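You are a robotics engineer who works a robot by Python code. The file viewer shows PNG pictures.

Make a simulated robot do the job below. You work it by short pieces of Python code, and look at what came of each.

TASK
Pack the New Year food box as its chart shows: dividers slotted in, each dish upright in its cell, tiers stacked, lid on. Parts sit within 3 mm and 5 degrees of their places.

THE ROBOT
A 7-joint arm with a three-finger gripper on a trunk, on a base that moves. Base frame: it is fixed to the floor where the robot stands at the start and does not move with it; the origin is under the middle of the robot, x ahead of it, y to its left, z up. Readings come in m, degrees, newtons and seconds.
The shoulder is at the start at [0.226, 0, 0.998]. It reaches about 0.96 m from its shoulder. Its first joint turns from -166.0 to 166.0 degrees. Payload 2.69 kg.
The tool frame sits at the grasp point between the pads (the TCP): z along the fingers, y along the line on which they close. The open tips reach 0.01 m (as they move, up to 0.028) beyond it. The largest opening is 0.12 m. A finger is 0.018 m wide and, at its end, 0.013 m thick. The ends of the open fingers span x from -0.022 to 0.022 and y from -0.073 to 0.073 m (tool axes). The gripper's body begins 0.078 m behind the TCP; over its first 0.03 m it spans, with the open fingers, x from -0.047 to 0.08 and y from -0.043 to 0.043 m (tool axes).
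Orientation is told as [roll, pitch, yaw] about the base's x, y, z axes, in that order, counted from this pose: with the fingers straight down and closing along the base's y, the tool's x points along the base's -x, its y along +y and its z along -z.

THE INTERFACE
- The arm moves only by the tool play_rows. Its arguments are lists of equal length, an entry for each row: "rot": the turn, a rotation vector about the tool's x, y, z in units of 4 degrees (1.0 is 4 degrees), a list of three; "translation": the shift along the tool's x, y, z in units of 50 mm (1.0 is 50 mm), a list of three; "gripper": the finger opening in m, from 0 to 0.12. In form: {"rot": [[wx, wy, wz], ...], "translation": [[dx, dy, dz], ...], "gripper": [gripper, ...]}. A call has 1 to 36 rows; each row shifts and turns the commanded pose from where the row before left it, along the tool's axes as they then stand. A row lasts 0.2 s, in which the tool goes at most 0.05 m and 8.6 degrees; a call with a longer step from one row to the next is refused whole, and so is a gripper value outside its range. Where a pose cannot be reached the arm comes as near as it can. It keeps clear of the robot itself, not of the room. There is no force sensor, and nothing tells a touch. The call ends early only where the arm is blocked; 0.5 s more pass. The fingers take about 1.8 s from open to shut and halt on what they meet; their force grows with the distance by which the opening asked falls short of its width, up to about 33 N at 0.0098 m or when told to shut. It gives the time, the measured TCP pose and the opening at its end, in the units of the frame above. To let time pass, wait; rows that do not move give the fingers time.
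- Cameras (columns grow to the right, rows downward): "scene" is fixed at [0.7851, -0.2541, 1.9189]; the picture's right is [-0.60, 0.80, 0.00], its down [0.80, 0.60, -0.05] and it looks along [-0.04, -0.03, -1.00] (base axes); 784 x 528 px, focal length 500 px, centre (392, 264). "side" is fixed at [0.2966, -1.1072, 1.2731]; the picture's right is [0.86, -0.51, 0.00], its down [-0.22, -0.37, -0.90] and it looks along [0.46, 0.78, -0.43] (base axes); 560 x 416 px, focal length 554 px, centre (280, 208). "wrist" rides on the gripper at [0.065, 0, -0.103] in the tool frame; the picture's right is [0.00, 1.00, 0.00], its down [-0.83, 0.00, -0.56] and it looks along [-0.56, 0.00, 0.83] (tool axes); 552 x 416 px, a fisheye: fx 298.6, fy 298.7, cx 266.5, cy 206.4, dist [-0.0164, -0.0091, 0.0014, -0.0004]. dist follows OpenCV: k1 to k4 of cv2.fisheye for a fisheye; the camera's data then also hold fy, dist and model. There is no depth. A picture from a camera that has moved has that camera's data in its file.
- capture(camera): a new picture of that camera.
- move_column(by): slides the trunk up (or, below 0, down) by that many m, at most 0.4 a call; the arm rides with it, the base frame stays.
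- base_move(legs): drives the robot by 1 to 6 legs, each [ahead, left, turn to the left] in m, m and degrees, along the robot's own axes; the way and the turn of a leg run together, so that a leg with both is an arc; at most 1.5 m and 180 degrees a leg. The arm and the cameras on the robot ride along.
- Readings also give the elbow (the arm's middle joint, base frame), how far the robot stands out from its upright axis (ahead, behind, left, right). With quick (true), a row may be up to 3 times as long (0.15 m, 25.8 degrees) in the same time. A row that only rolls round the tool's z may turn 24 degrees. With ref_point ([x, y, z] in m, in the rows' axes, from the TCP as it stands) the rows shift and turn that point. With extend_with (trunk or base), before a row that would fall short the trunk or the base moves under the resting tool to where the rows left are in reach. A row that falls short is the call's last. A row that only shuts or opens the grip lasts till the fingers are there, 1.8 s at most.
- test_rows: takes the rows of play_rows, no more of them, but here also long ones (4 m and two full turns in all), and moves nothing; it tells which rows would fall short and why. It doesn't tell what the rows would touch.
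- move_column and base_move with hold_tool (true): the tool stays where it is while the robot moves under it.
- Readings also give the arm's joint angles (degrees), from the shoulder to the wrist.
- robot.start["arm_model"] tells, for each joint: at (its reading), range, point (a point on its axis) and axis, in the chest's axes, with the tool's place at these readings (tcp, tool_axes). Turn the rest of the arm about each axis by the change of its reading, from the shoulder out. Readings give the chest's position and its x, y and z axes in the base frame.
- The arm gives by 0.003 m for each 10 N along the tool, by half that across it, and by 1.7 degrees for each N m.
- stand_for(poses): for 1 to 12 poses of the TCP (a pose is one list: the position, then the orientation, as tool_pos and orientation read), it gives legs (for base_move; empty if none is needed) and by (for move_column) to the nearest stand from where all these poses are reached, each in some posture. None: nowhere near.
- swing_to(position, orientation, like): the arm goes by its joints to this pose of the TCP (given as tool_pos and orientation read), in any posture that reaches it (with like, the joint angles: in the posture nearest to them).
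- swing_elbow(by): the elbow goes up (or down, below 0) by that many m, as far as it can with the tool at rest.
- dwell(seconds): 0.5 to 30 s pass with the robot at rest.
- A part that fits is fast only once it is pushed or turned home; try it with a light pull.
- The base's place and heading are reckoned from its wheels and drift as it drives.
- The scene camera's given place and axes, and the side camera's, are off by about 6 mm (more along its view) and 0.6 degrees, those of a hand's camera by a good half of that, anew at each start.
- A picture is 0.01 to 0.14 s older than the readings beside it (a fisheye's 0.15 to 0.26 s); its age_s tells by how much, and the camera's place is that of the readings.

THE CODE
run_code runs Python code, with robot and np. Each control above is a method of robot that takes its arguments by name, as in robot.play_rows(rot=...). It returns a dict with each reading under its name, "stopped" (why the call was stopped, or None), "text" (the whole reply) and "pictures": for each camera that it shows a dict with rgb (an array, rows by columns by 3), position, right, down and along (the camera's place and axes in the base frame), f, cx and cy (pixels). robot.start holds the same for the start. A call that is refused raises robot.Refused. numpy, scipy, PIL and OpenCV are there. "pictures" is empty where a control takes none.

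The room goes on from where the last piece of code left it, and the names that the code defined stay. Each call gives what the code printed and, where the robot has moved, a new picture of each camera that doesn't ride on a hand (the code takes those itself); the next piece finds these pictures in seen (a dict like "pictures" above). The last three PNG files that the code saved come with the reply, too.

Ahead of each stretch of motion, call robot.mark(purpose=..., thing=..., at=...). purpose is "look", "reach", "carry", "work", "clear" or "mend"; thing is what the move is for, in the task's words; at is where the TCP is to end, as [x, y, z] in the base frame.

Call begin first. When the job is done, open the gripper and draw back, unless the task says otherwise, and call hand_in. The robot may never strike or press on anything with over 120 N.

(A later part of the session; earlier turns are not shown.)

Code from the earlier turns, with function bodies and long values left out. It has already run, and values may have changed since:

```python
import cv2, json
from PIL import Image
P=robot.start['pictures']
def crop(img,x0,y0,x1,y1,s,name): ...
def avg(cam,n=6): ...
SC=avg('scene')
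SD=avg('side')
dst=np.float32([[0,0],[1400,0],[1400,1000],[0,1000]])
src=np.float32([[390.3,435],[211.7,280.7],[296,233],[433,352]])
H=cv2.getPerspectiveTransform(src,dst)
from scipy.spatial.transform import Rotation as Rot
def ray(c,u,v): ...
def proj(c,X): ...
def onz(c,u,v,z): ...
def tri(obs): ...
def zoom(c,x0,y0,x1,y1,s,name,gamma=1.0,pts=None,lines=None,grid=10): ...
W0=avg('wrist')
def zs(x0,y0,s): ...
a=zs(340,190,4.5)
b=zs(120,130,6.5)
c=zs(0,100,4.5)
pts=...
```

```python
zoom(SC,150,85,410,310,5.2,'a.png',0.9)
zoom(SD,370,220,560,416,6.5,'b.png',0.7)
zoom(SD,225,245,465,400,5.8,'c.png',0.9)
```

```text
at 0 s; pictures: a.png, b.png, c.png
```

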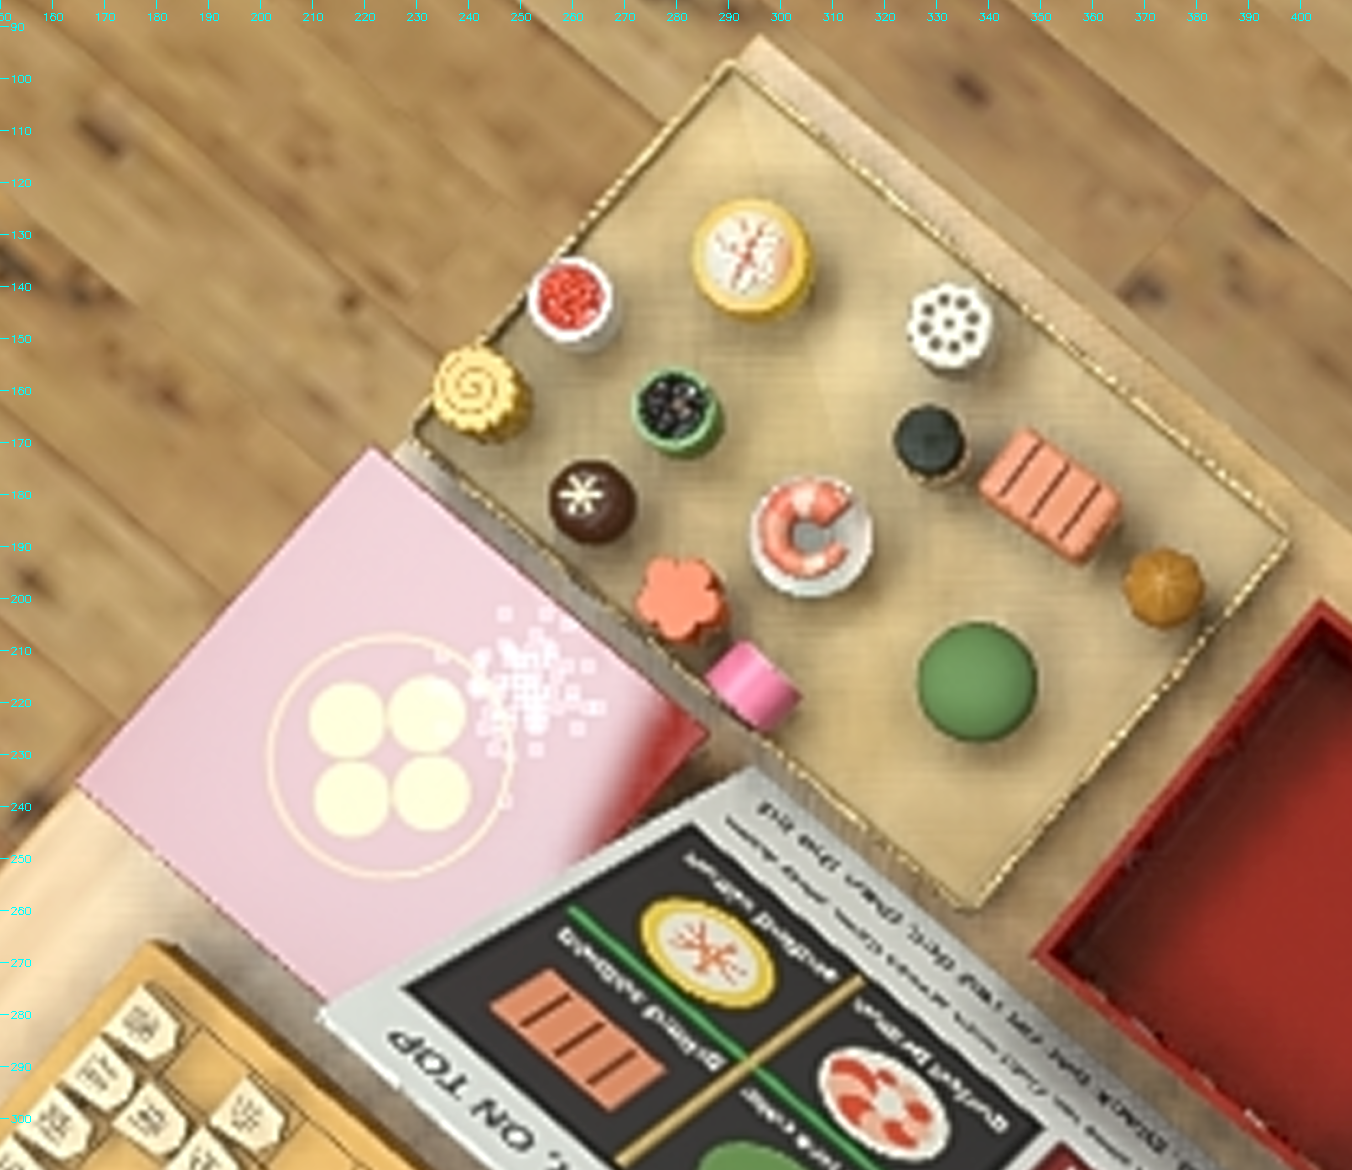

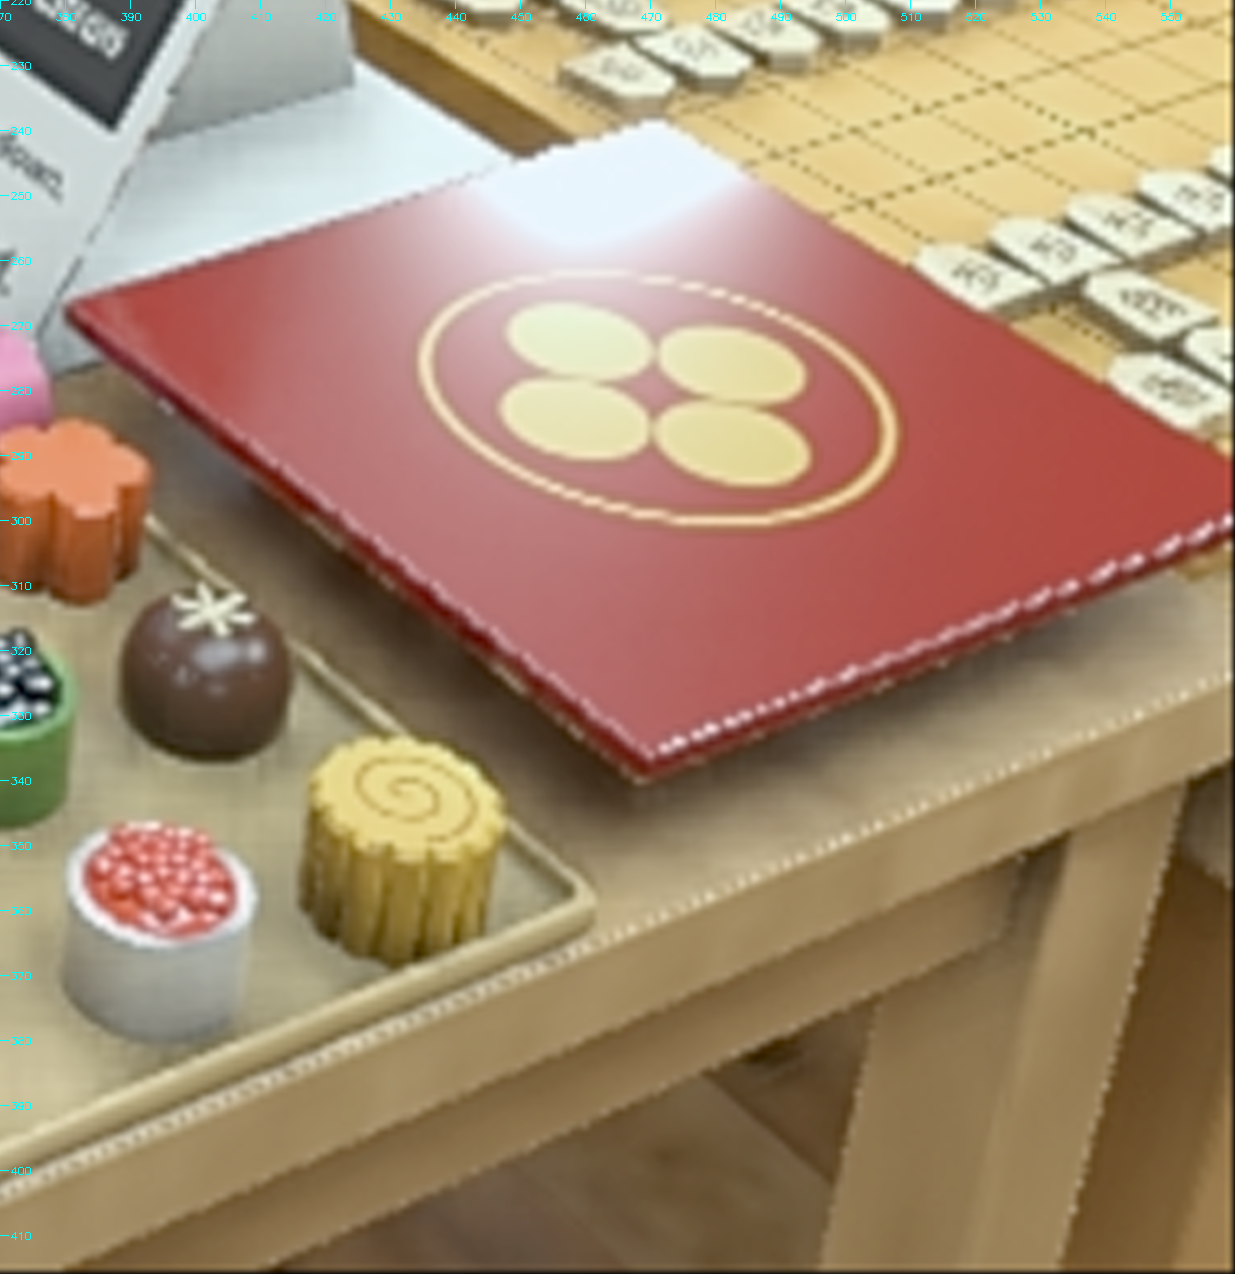

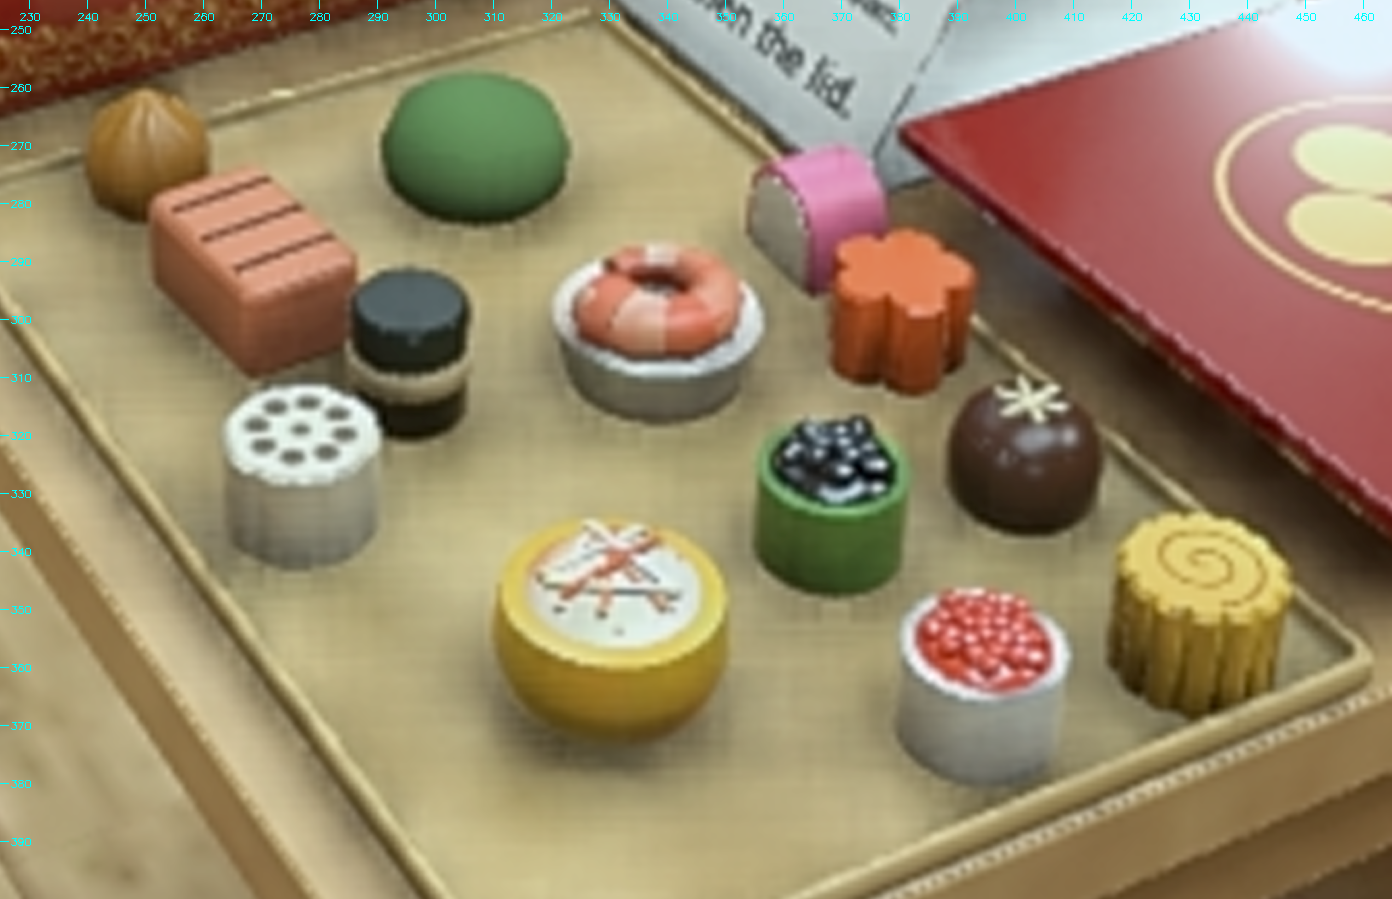

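```python
a=zs(150,85,5.2); b=zs(370,220,6.5); c=zs(225,245,5.8)
pts2={
'lidA':[(SC,*a(373,447)),(SD,*b(650,757))],
'lidB':[(SC,*a(710,735)),(SD,*b(67,305))],
'lidc':[(SC,*a(390,756)),(SD,*b(655,391))],
'lotus':[(SC,*a(949,323)),(SD,*c(301,430))],
'kelp':[(SC,*a(929,438)),(SD,*c(411,300))],
'citron':[(SC,*a(748,256)),(SD,*c(614,586))],
'roe':[(SC,*a(570,299)),(SD,*c(985,650))],
'omel':[(SC,*a(474,387)),(SD,*c(1203,562))],
'beans':[(SC,*a(673,407)),(SD,*c(833,468))],
'mush':[(SC,*a(581,495)),(SD,*c(1030,399))],
'carrot':[(SC,*a(678,598)),(SD,*c(904,271))],
'prawn':[(SC,*a(811,536)),(SD,*c(659,314))],
'salmon':[(SC,*a(1050,493)),(SD,*c(252,223))],
'chest':[(SC,*a(1163,585)),(SD,*c(148,92))],
'rice':[(SC,*a(977,682)),(SD,*c(476,145))],
'fish':[(SC,*a(752,686)),(SD,*c(812,158))],
'trayD':[(SC,*a(412,432)),(SD,*c(1368,652))],
'trayC':[(SC,*a(969,910)),(SD,*c(600,8))],
'chTL':[(SC,390.3,435),(SD,322.4,63)],
'chTR':[(SC,211.7,280.7),(SD,464,111)],
'chBR':[(SC,*a(757,765)),(SD,*b(45,345))],
}
for k,o in pts2.items():
    X,r=tri(o); print(k,X.round(4),r)
print(onz(SC,*a(76,785),0.805), onz(SC,*a(760,35),0.767), onz(SC,*a(0,880),0.767), onz(SD,*b(640,925),0.767),onz(SD,*b(1230,680),0.767))
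print('shogi',onz(SC,*a(150,940),0.79))
```

```text
lidA [ 0.8078 -0.7255  0.7999] [array([-1.8,  0.2]), array([-3. ,  0.2])]
lidB [ 0.8182 -0.5304  0.8003] [array([-1.3,  0.3]), array([-1.9,  0.1])]
lidc [ 0.9089 -0.6345  0.8036] [array([-1.6,  0.2]), array([-2.3,  0.2])]
lotus [ 0.611  -0.5587  0.7951] [array([-0.7,  0.3]), array([-1.3, -0.1])]
kelp [ 0.6576 -0.5333  0.8012] [array([-0.9,  0.3]), array([-1.5, -0.1])]
citron [ 0.6411 -0.6464  0.7976] [array([-0.9,  0.2]), array([-1.6, -0. ])]
roe [ 0.7032 -0.6996  0.7917] [array([-1.2,  0.2]), array([-2.1,  0. ])]
omel [ 0.7599 -0.707   0.7978] [array([-1.4,  0.2]), array([-2.4,  0.1])]
beans [ 0.7137 -0.6333  0.7932] [array([-1. ,  0.2]), array([-1.8,  0. ])]
mush [ 0.7688 -0.6402  0.797 ] [array([-1.1,  0.2]), array([-1.7,  0.1])]
carrot [ 0.7793 -0.5796  0.795 ] [array([-1.2,  0.3]), array([-1.9,  0.1])]
prawn [ 0.7218 -0.5522  0.7855] [array([-1. ,  0.3]), array([-1.6, -0. ])]
salmon [ 0.6437 -0.4771  0.797 ] [array([-0.6,  0.2]), array([-0.9, -0.1])]
chest [ 0.6467 -0.4125  0.8029] [array([-0.5,  0.2]), array([-0.7, -0.1])]
rice [ 0.7285 -0.455   0.7824] [array([-0.8,  0.3]), array([-1.2, -0. ])]
fish [ 0.7897 -0.5289  0.7987] [array([-0.9,  0.2]), array([-1.3,  0. ])]
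trayD [ 0.793  -0.7277  0.7726] [array([-2. ,  0.2]), array([-3.5,  0.2])]
trayC [ 0.8109 -0.3978  0.7753] [array([-1.1,  0.4]), array([-1.5, -0. ])]
chTL [ 0.9895 -0.104   1.0347] [array([-0.7,  0.3]), array([-0.6, -0. ])]
chTR [ 0.9692 -0.5208  1.0322] [array([-2.4,  0.3]), array([-2.6,  0.6])]
chBR [ 0.8206 -0.5141  0.7786] [array([-3.3,  0.8]), array([-4.8,  0.3])]
[ 0.99772978 -0.73125496  0.805     ] [ 0.55222603 -0.71360302  0.767     ] [ 1.05852794 -0.74799852  0.767     ] [ 0.80448    -0.73750603  0.767     ] [ 0.98107839 -0.74771443  0.767     ]
shogi [ 1.03405059 -0.66991177  0.79      ]
at 0 s; pictures: none, as the robot has not moved
```

```python
AM=robot.start['arm_model']
q0=np.array(AM['at']); QL=np.array(AM['range']); AP=np.array(AM['point']); AX=np.array(AM['axis']); AX/=np.linalg.norm(AX,axis=1)[:,None]
T0p=np.array(AM['tcp']); T0R=Rot.from_matrix(np.array(AM['tool_axes']).T).as_matrix()
R0=np.diag([-1.,1,-1])
def RofO(o): return Rot.from_euler('xyz',o,degrees=True).as_matrix()@R0
def OofR(R): return Rot.from_matrix(R@R0.T).as_euler('xyz',degrees=True)
def rv(a,t):
    K=np.array([[0,-a[2],a[1]],[a[2],0,-a[0]],[-a[1],a[0],0]]); return np.eye(3)+np.sin(t)*K+(1-np.cos(t))*K@K
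def fk(q,full=False):
    R=np.eye(3); t=np.zeros(3); ps=[];ax=[]
    for i in range(7):
        ps.append(R@AP[i]+t); ax.append(R@AX[i])
        Ri=rv(AX[i],np.radians(q[i]-q0[i])); t=t+R@(AP[i]-Ri@AP[i]); R=R@Ri
    p=R@T0p+t; Rt=R@T0R
    return (p,Rt,np.array(ps),np.array(ax)) if full else (p,Rt)
def ik(p,R,q,it=120,mid=True):
    q=np.array(q,float)
    for k in range(it):
        pp,RR,ps,ax=fk(q,True)
        e=np.r_[p-pp,0.3*Rot.from_matrix(R@RR.T).as_rotvec()]
        J=np.r_[np.cross(ax,pp-ps).T,0.3*ax.T]
        Ji=J.T@np.linalg.inv(J@J.T+1e-4*np.eye(6))
        dq=Ji@e
        if mid and k<it-15:
            g=(np.exp(-(q-QL[:,0])/12)-np.exp(-(QL[:,1]-q)/12))
            dq=dq+(np.eye(7)-Ji@J)@g*0.3
        n=np.abs(dq).max(); 
        if n>0.3:dq*=0.3/n
        q=np.clip(q+np.degrees(dq),QL[:,0],QL[:,1])
    pp,RR,ps,ax=fk(q,True)
    err=np.linalg.norm(p-pp)+0.3*np.linalg.norm(Rot.from_matrix(R@RR.T).as_rotvec())
    return q,err,np.minimum(q-QL[:,0],QL[:,1]-q).min(),ps[3]
for px in [(522,167),(585,213),(620,160),(562,117)]: print('foot',onz(SC,*px,0.02).round(3))
def trial(bx,by,bz,poses,hd=0,qs=q0):
    Rb=rv([0,0,1],np.radians(hd)); ch=np.array([bx,by,0.998+bz])+Rb@[0.123,0,0]
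    for n,p,o in poses:
        q,e,m,el=ik(Rb.T@(np.array(p)-ch),Rb.T@RofO(o),qs)
        print(f'{n:10s} err {e*1000:6.1f} margin {m:5.1f}',q.round(0),(Rb@el+ch).round(2))
poses=[('g1',(0.85,0.02,0.81),(0,0,-93)),('y3',(1.03,0.01,0.81),(0,0,-93)),('y3+',(1.03,0.01,0.81),(0,0,87)),
('redg',(0.68,-0.26,0.81),(0,0,-92)),('redg+',(0.68,-0.26,0.81),(0,0,88)),('redy',(0.71,-0.23,0.81),(0,0,-2)),('blkg',(0.70,-0.04,0.81),(0,0,-93)),('blky',(0.70,-0.04,0.81),(0,0,-3)),
('omel',(0.76,-0.707,0.8),(0,0,0)),('lotus',(0.61,-0.56,0.8),(0,0,0))]
for st in [(0.12,0,0.035),(0.15,-0.15,0.035),(0.15,-0.15,0.0)]:
    print(st); trial(*st,poses)
```

```text
foot [ 0.109 -0.141  0.02 ]
foot [0.107 0.157 0.02 ]
foot [-0.14   0.143  0.02 ]
foot [-0.141 -0.134  0.02 ]
(0.12, 0, 0.035)
g1         err  273.3 margin   0.0 [-53.  90.  88. 102.  90.  92. 172.] [0.59 0.27 1.03]
y3         err  407.9 margin   0.0 [-25.  91.  89.  48.  90.  91. 172.] [0.68 0.12 1.04]
y3+        err    0.0 margin  26.7 [-25.  94.  96.  48.  84.  88.  70.] [0.68 0.12 1.05]
redg       err   14.8 margin   0.0 [-22.  92.  89. 119.  88.  90. 172.] [0.69 0.1  1.04]
redg+      err    0.0 margin  27.9 [-22.  95.  91. 119.  86.  87.  -5.] [0.69 0.1  1.06]
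redy       err    0.0 margin  28.3 [-27.  95.  91. 118.  86.  87.  91.] [0.68 0.13 1.06]
blkg       err  150.4 margin   0.0 [-59.  88.  87. 132.  89.  93. 172.] [0.56 0.29 1.02]
blky       err    0.0 margin  15.4 [-59.  95.  90. 132.  86.  87. 111.] [0.56 0.29 1.06]
omel       err  101.1 margin   1.0 [ 58.  90. 102.   3.  78.  88. 119.] [ 0.5  -0.32  1.03]
lotus      err    0.0 margin  28.3 [28. 94. 95. 73. 85. 87. 79.] [ 0.64 -0.2   1.05]
(0.15, -0.15, 0.035)
g1         err  363.6 margin   0.0 [-71.  90.  88. 102.  90.  92. 172.] [0.52 0.18 1.03]
y3         err  461.9 margin   0.0 [-40.  91.  89.  53.  90.  91. 172.] [0.67 0.06 1.04]
y3+        err    0.0 margin  26.9 [-40.  94.  95.  53.  84.  88.  80.] [0.67 0.05 1.05]
redg       err   59.9 margin   0.0 [-49.  89.  87. 138.  89.  93. 172.] [0.64 0.1  1.03]
redg+      err    0.0 margin   9.4 [-49.  95.  90. 138.  86.  86.   4.] [0.63 0.1  1.07]
redy       err    0.0 margin  13.1 [-54.  95.  90. 134.  86.  87. 102.] [0.61 0.12 1.06]
blkg       err  274.4 margin   0.0 [-86.  88.  87. 134.  89.  94. 172.] [0.44 0.21 1.02]
blky       err    0.0 margin  12.8 [-86.  95.  90. 134.  86.  87. 135.] [0.43 0.21 1.06]
omel       err    0.0 margin  27.6 [29. 93. 96. 52. 84. 87. 99.] [ 0.67 -0.36  1.05]
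lotus      err    0.0 margin  28.9 [  5.  94.  93. 109.  87.  86.  65.] [ 0.73 -0.22  1.06]
(0.15, -0.15, 0.0)
g1         err  363.3 margin   0.0 [-70.  89.  82. 102.  89.  98. 172.] [0.53 0.18 1.  ]
y3         err  463.3 margin   0.0 [-40.  93.  87.  52.  90.  94. 172.] [0.67 0.05 1.02]
y3+        err    0.0 margin  24.5 [-40.  97.  95.  52.  82.  90.  81.] [0.67 0.05 1.04]
redg       err   55.2 margin   0.0 [-47.  83.  78. 137.  86. 103. 172.] [0.64 0.09 0.96]
redg+      err    0.0 margin  10.0 [-50.  97.  84. 137.  81.  89.   4.] [0.63 0.1  1.05]
redy       err    0.0 margin  13.6 [-54.  97.  85. 133.  81.  89. 102.] [0.61 0.12 1.05]
blkg       err  269.8 margin   0.0 [-83.  80.  77. 134.  88. 106. 172.] [0.45 0.2  0.94]
blky       err    0.0 margin  13.4 [-86.  97.  84. 134.  81.  89. 135.] [0.43 0.2  1.05]
omel       err    0.0 margin  25.3 [30. 96. 95. 51. 82. 90. 99.] [ 0.67 -0.36  1.03]
lotus      err    0.0 margin  26.6 [  5.  97.  89. 109.  83.  88.  66.] [ 0.73 -0.22  1.04]
at 0 s; pictures: none, as the robot has not moved
```

```python
zoom(W0,25,150,165,340,6.5,'a.png',0.6)
zoom(W0,375,125,525,340,6,'b.png',0.6)
zoom(SD,60,0,130,95,12,'c.png',0.6)
r=robot.capture(camera='wrist'); print(r['text'])
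```

```text
taken
at 0 s; pictures: a.png, b.png, c.png
```

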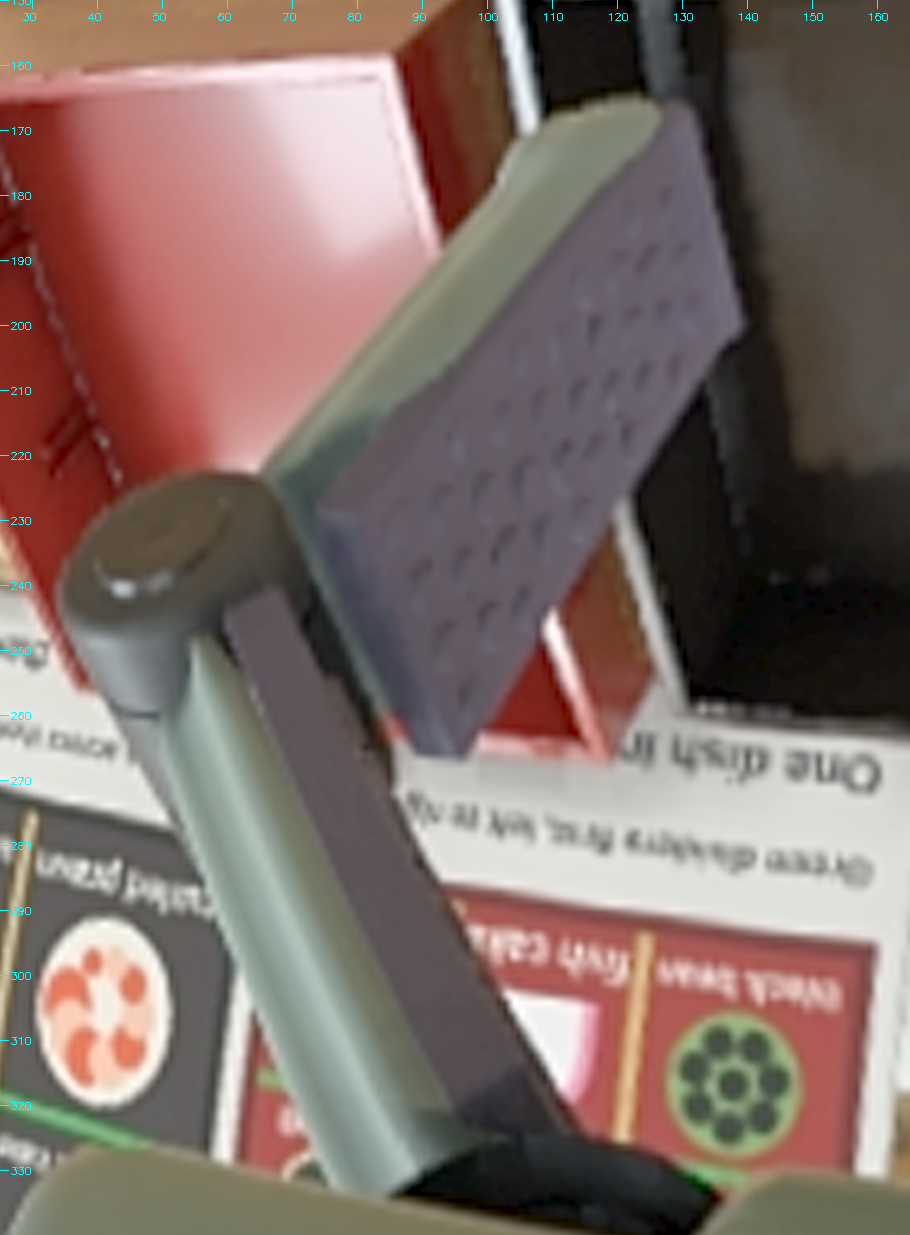

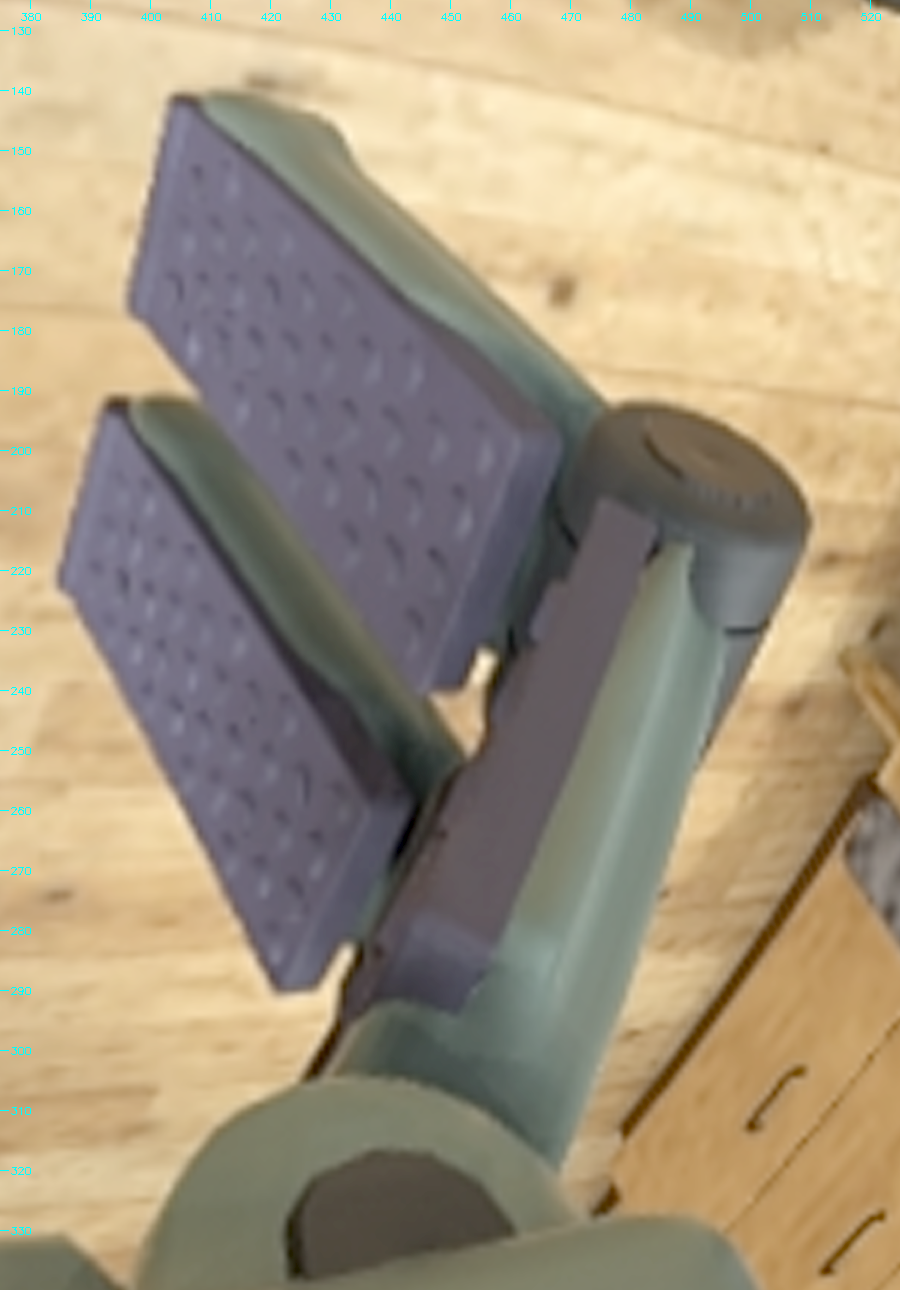

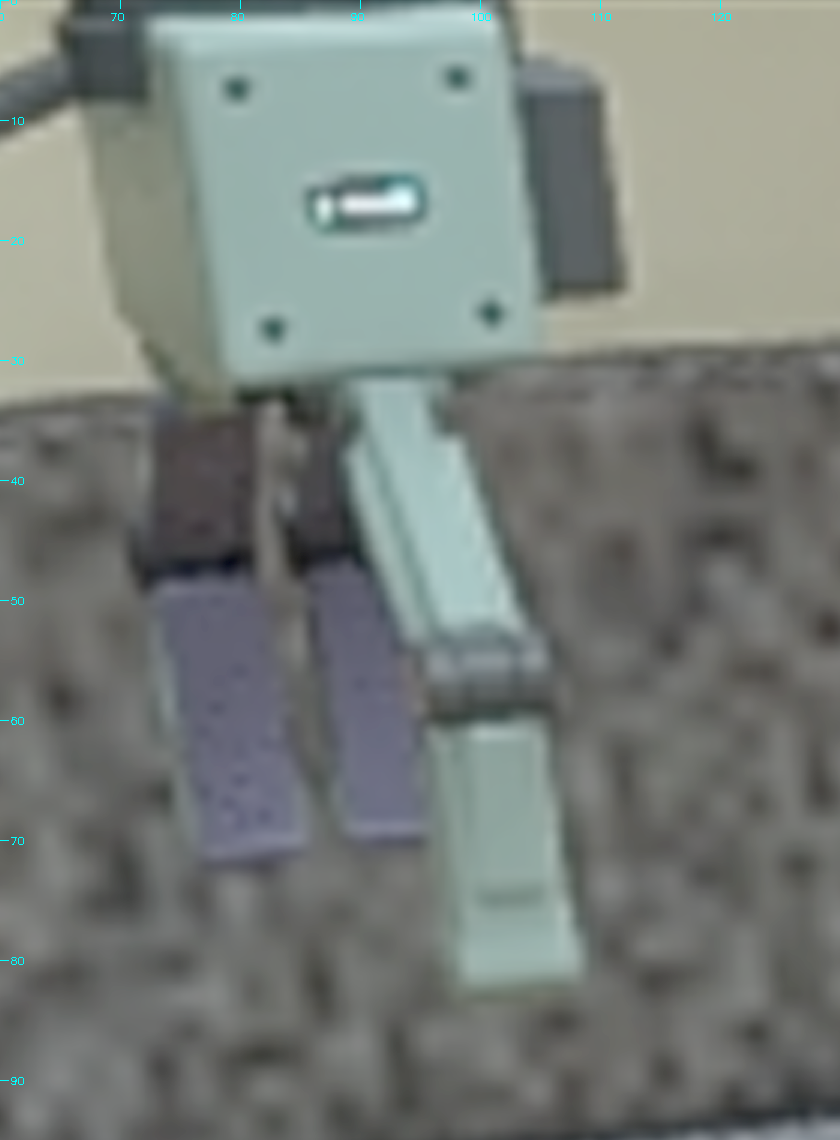

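```python
p_s=np.array(robot.start['tool_pos']); R_s=RofO(robot.start['orientation'])
Wt=dict(W0); Wt['position']=R_s.T@(W0['position']-p_s)
for k in('right','down','along'): Wt[k]=R_s.T@W0[k]
print({k:Wt[k].round(4) for k in('position','right','down','along')})
a=zs(25,150,6.5); b=zs(375,125,6)
def ony(c,u,v,y):
    o,d=ray(c,u,v); return o+d*(y-o[1])/d[1]
def onx(c,u,v,x):
    o,d=ray(c,u,v); return o+d*(x-o[0])/d[0]
FP=[('s tip+',a(692,106),-0.06),('s tip-',a(746,325),-0.06),('s root+',a(362,515),-0.06),('s root-',a(467,757),-0.06),
('d1 tip+',b(170,96),0.06),('d1 tip-',b(127,312),0.06),('d1 root+',b(522,432),0.06),('d1 root-',b(424,692),0.06),
('d2 tip+',b(105,400),0.06),('d2 tip-',b(57,586),0.06),('d2 root+',b(378,795),0.06),('d2 root-',b(276,994),0.06)]
for n,px,y in FP: print(n,(ony(Wt,*px,y)*1000).round(1))
print('nail',onx(Wt,*a(520,140),0.009)*1000,onx(Wt,*a(495,185),0.009)*1000,onx(Wt,*a(262,470),0.009)*1000,onx(Wt,*a(620,97),0.009)*1000)
print('hub',onx(Wt,*a(170,552),0.011)*1000,onx(Wt,*a(60,600),0.010)*1000)
```

```text
{'position': array([ 0.0646, -0.0003, -0.1015]), 'right': array([0.0048, 1.    , 0.0016]), 'down': array([-0.8316,  0.0049, -0.5553]), 'along': array([-0.5553,  0.0012,  0.8316])}
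s tip+ [ 11.6 -60.    9.3]
s tip- [ -6.4 -60.    9.8]
s root+ [ 12.5 -60.  -37.2]
s root- [ -4.1 -60.  -37.3]
d1 tip+ [22.5 60.  13.9]
d1 tip- [ 4.7 60.  13.3]
d1 root+ [ 24.3  60.  -35.3]
d1 root- [  7.3  60.  -35.7]
d2 tip+ [-3.4 60.  13.5]
d2 tip- [-21.7  60.   13.3]
d2 root+ [ -0.5  60.  -35.7]
d2 root- [-18.6  60.  -35.3]
nail [  9.         -75.55153325  10.35986881] [  9.         -74.1118018    3.58175074] [  9.         -73.7214826  -29.35192592] [  9.         -69.93412254  16.75190501]
hub [ 11.         -73.24606683 -39.29829921] [ 10.         -80.33217237 -42.75079205]
at 0 s; pictures: none, as the robot has not moved
```

```python
VIEWS=[dict(img=W0['rgb'],p=p_s,R=R_s,cam=W0,stand=0)]
robot.mark(purpose='reach',thing='green divider',at=[0.68,0.065,1.025])
r=robot.base_move(legs=[[0.13,0,0]]); print(r['text'])
ST=r
def snap(n=3,stand=None):
    d=avg('wrist',n)
    v=dict(img=d['rgb'],p=np.array(ST['tool_pos']),R=RofO(ST['orientation']),cam=d,stand=STAND,open=ST['opening'])
    VIEWS.append(v); return v
STAND=1
v=snap()
zoom(v['cam'],0,0,552,416,2.6,'a.png',0.7,grid=20)
print(v['R'].T@(v['cam']['position']-v['p']), v['R'].T@v['cam']['right'], v['R'].T@v['cam']['along'])
```

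```text
time: 1.5
tool_pos: [0.6774, 0.0663, 1.0252]
orientation: [0.1, 0.0, 0.1]
opening: 0.1201
joint angles: [-72.3, 101.8, 52.2, 119.9, 58.4, 114.7, 121.2]
elbow: [0.4869, 0.3239, 1.0906]
trunk travel left (down, up): [-0.575, 0.038]
robot x, y, heading: [0.1306, 0.0012, 0.1]
stands out: [0.6, 0.306, 0.391, 0.306]
chest position: [0.2552, 0.0013, 0.9985]
chest axes: [[1.0, 0.002, -0.0004], [-0.002, 1.0, 0.0], [0.0004, 0.0, 1.0]]
[ 0.06219868  0.00098518 -0.10119843] [0.00505466 1.000009   0.00164535] [-0.55550596  0.00147904  0.83160385]
at 2 s; pictures: scene, side, a.png
```

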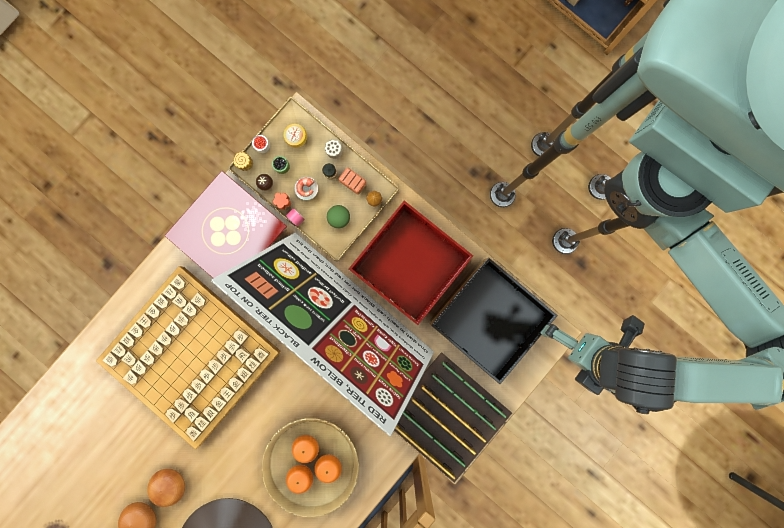

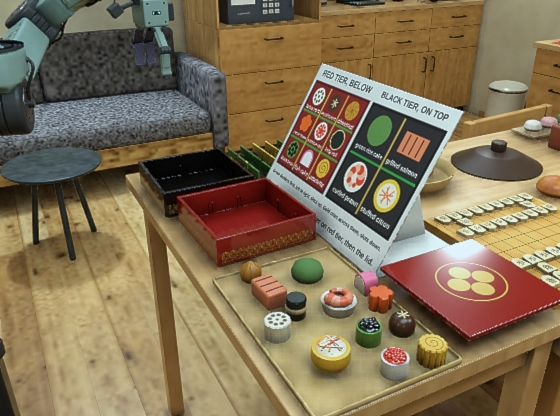

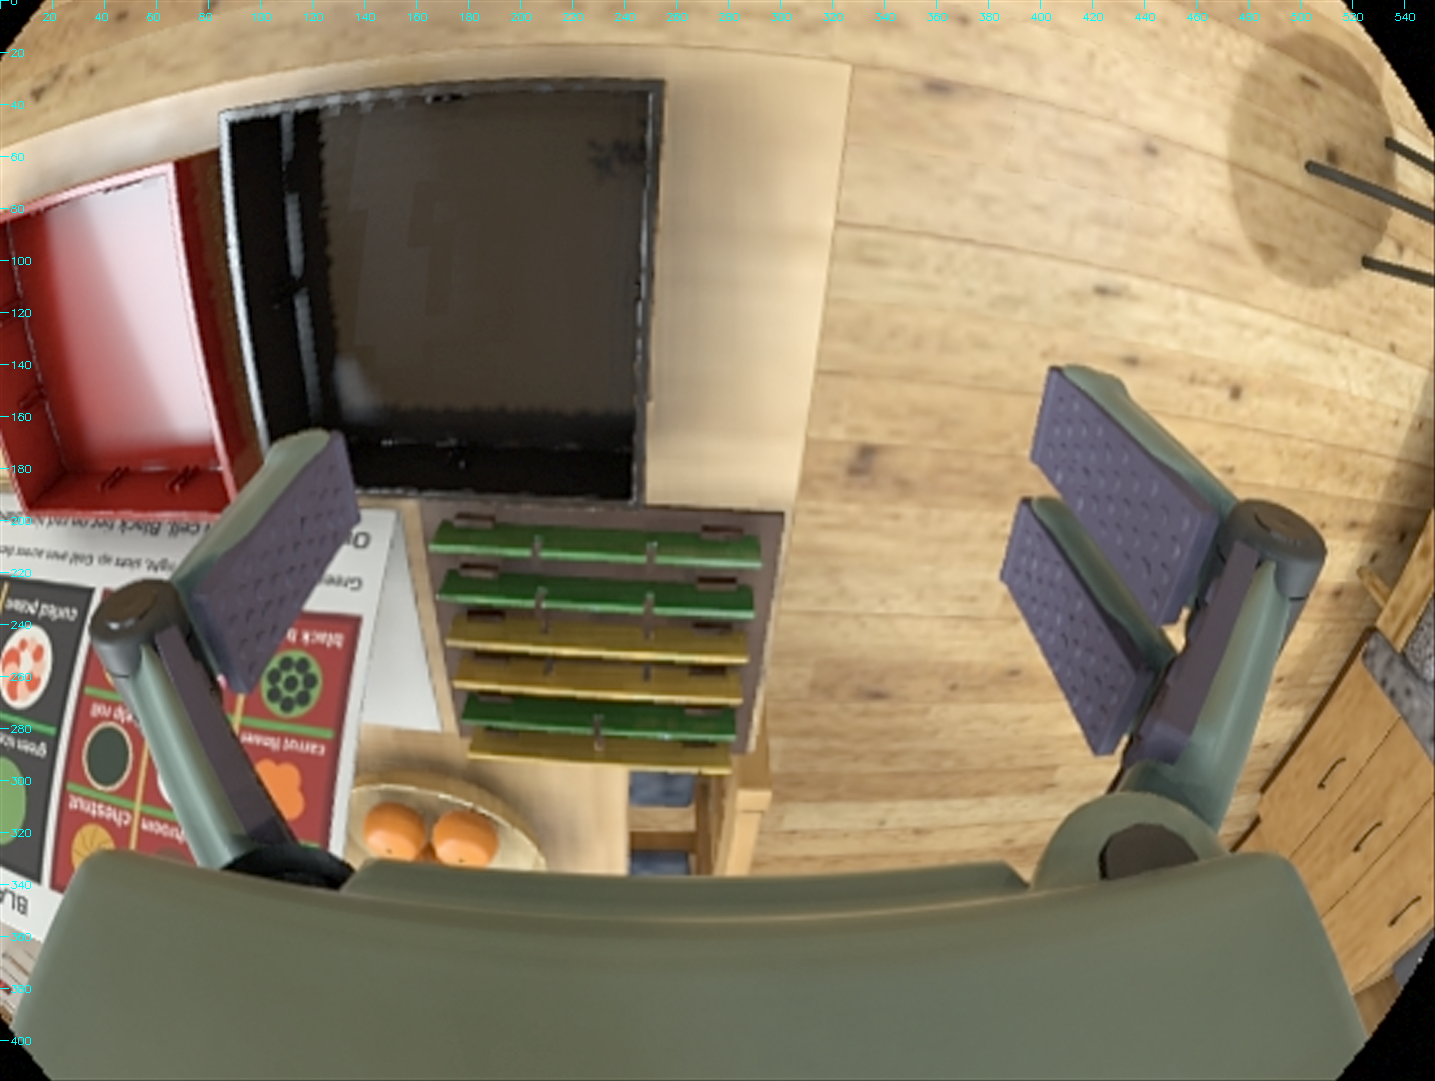

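```python
r=robot.capture(camera='wrist'); print([k for k in r]); print({k:v for k,v in r['pictures']['wrist'].items() if k!='rgb'})
r=robot.test_rows(rot=[[0,0,0]],translation=[[0,0,0]],gripper=[0.12]); print(r['text']); print([k for k in r])
v=VIEWS[-1]
zoom(v['cam'],155,185,310,305,9,'a.png',0.6)
print([x for x in dir(robot) if not x.startswith('_')])
```

```text
['stopped', 'text', 'taken', 'pictures']
{'position': array([0.6152, 0.067 , 1.1264]), 'right': array([-6.8e-03,  1.0e+00,  1.0e-04]), 'down': array([0.8316, 0.0055, 0.5555]), 'along': array([ 0.5555,  0.0039, -0.8316]), 'f': 298.6, 'cx': 266.5, 'cy': 206.4, 'fy': 298.7, 'dist': array([-0.0164, -0.0091,  0.0014, -0.0004]), 'model': 'fisheye', 'age_s': 0.241}
every row is in reach
['stopped', 'text', 'every row is in reach', 'pictures']
['Refused', 'start']
at 2 s; pictures: scene, side, a.png
```

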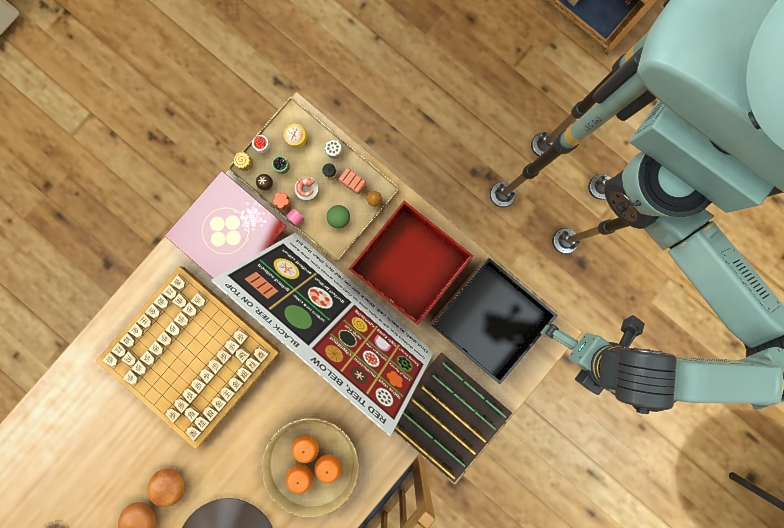

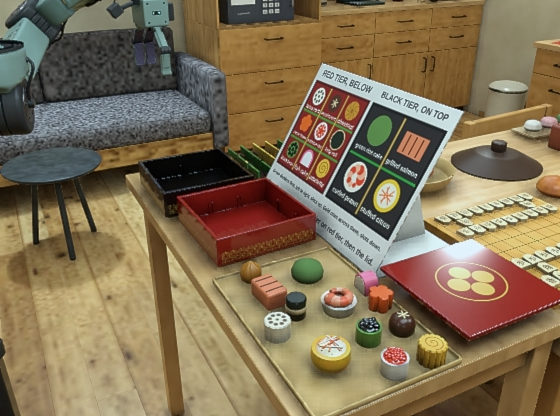

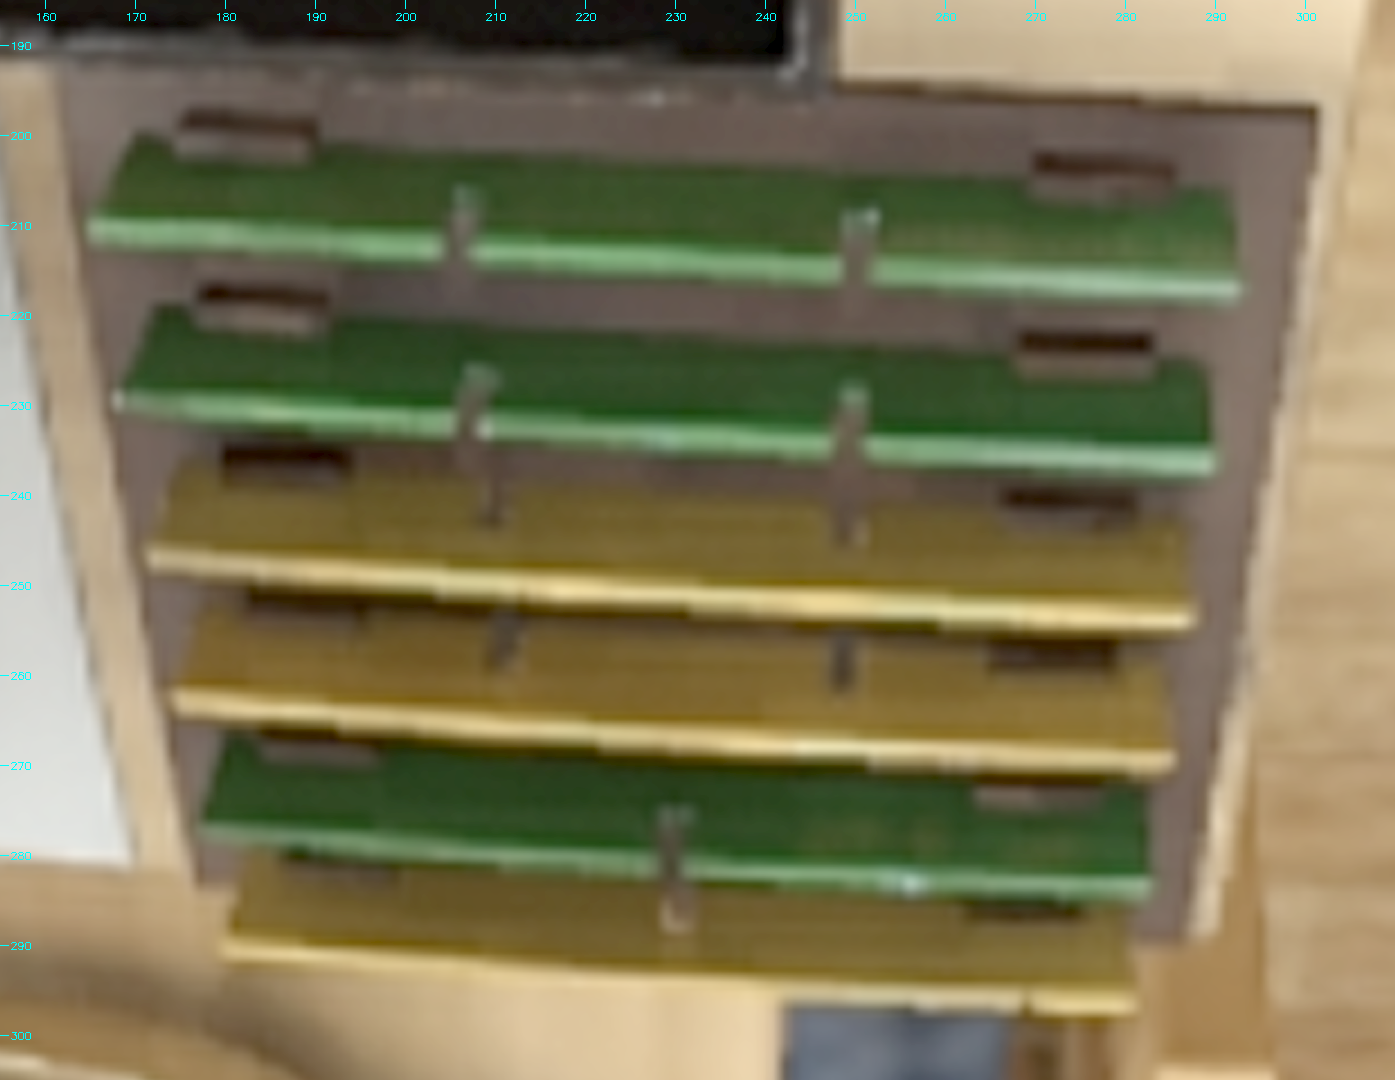

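```python
from scipy.spatial.transform import Slerp
def Rc_of(c):
    M=np.array([c['right'],c['down'],c['along']]).T; U,S,Vt=np.linalg.svd(M); return U@Vt
MS=[]   # samples of the given mount
for v in VIEWS: MS.append((v['R'].T@(v['cam']['position']-v['p']), v['R'].T@Rc_of(v['cam'])))
def mount():
    return np.mean([m[0] for m in MS],0), Rot.from_matrix(np.array([m[1] for m in MS])).mean().as_matrix()
PM,RM=np.array([0.0645,0,-0.1015]),mount()[1]
def tcp_of(c):
    R=Rc_of(c)@RM.T; return c['position']-R@PM,R
def Ry(y): return RofO([0,0,y])
def plan(p0,Rr0,g0,wps,ramp=0.35):
    # wps: dict(p,R,g,v,r) ; g is reached at that waypoint
    Ps=[np.array(p0,float)];Rs=[Rr0];Gs=[g0];Vs=[];Bs=[0]
    for w in wps:
        Ps.append(np.array(w['p'],float));Rs.append(w.get('R',Rs[-1]));Gs.append(w.get('g',Gs[-1]));Vs.append(w.get('v',0.235));Bs.append(w.get('r',0.025))
    n=len(wps); L=[max(np.linalg.norm(Ps[i+1]-Ps[i]),1e-6) for i in range(n)]
    sl=Slerp(np.arange(n+1),Rot.from_matrix(np.array(Rs)))
    us=np.linspace(0,n,n*200+1); pos=np.array([np.interp(us,np.arange(n+1),np.array(Ps)[:,k]) for k in range(3)]).T
    for i in range(1,n):
        a_=min(Bs[i]/L[i-1],0.5); b_=min(Bs[i]/L[i],0.5)
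        if a_<=0: continue
        A=Ps[i]+(Ps[i-1]-Ps[i])*a_; B=Ps[i]+(Ps[i+1]-Ps[i])*b_
        m=(us>=i-a_)&(us<=i+b_); t=np.interp(us[m],[i-a_,i,i+b_],[0,.5,1])[:,None]
        pos[m]=(1-t)**2*A+2*t*(1-t)*Ps[i]+t**2*B
    rr=sl(us); ds=np.linalg.norm(np.diff(pos,axis=0),axis=1); da=np.degrees((rr[:-1].inv()*rr[1:]).magnitude())
    vv=np.array(Vs)[np.minimum(us[:-1]+1e-9,n-1e-6).astype(int)]
    dt=np.maximum(np.maximum(ds/vv,da/40.),1e-6); tt=np.r_[0,np.cumsum(dt)]; T=tt[-1]
    rp=min(ramp,T); N=max(int(np.ceil((T+rp)/0.2)),1); s=np.linspace(0,T+rp,N+1)
    tau=np.where(s<rp,s**2/(2*rp),np.where(s>T,T-(T+rp-s)**2/(2*rp),s-rp/2))
    u=np.interp(tau,tt,us)
    PP=np.array([np.interp(u,us,pos[:,k]) for k in range(3)]).T; RR=sl(np.clip(u,0,n)).as_matrix(); GG=np.interp(u,np.arange(n+1),Gs)
    rot=[(np.degrees(Rot.from_matrix(RR[i].T@RR[i+1]).as_rotvec())/4).round(5).tolist() for i in range(N)]
    tr=[(RR[i].T@(PP[i+1]-PP[i])/0.05).round(5).tolist() for i in range(N)]
    return rot,tr,[float(round(min(max(g,0),0.12),4)) for g in GG[1:]]
G=0.12
def look(n=3,keep=True):
    global NOW
    d=avg('wrist',n); p,R=tcp_of(d)
    v=dict(img=d['rgb'],p=np.array(ST['tool_pos']),R=RofO(ST['orientation']),cam=d,stand=STAND,open=ST['opening'],t=ST['time'])
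    MS.append((v['R'].T@(d['position']-v['p']), v['R'].T@Rc_of(d)))
    if keep: VIEWS.append(v)
    NOW=(p,R); return v
def report(tag=''):
    print(tag,'t',ST['time'],'read',ST['tool_pos'],ST['orientation'],'camTCP',NOW[0].round(4),OofR(NOW[1]).round(2),'open',ST['opening'],'q',ST['joint angles'],'stopped',ST['stopped'])
def go(wps,test=True,start=None,ramp=0.35,keep=True,**kw):
    global ST,G,CMD
    p,R=start if start is not None else NOW
    rot,tr,gr=plan(p,R,G,wps,ramp)
    assert len(rot)<=36,len(rot)
    if test:
        t=robot.test_rows(rot=rot,translation=tr,gripper=gr)
        if 'every row is in reach' not in t['text']: print(t['text']); raise RuntimeError('out of reach')
    ST=robot.play_rows(rot=rot,translation=tr,gripper=gr,**kw); G=gr[-1]
    v=look(keep=keep); report(f'[{len(rot)} rows]')
    if ST['stopped']: print(ST['text']); raise RuntimeError('stopped')
    return v
def grip(g,rows=1):
    global ST,G
    ST=robot.play_rows(rot=[[0,0,0]]*rows,translation=[[0,0,0]]*rows,gripper=[g]*rows); G=g
    v=look(); report('[grip]'); return v
NOW=tcp_of(VIEWS[-1]['cam']); print(NOW[0],OofR(NOW[1]))
robot.mark(purpose='reach',thing='green divider',at=[0.850,0.020,0.865])
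v=go([dict(p=[0.80,0.035,0.93],R=Ry(65),g=0.045,r=0.05),dict(p=[0.850,0.020,0.865],R=Ry(86.8),g=0.022)])
zoom(v['cam'],0,0,552,416,2.6,'a.png',0.7,grid=20)
print(MS[-1][0])
```

```text
[0.679708   0.06730068 1.02490553] [ 0.10157442 -0.00476984  0.10724118]
[13 rows] t 4.6 read [0.8487, 0.0204, 0.8656] [-0.1, 0.3, 87.0] camTCP [0.8485 0.0206 0.8666] [ 0.1   0.3  86.98] open 0.0213 q [-55.1, 108.0, 89.5, 102.8, 72.0, 86.3, 46.0] stopped None
[ 0.06432803 -0.00011729 -0.10246454]
at 5 s; pictures: scene, side, a.png
```

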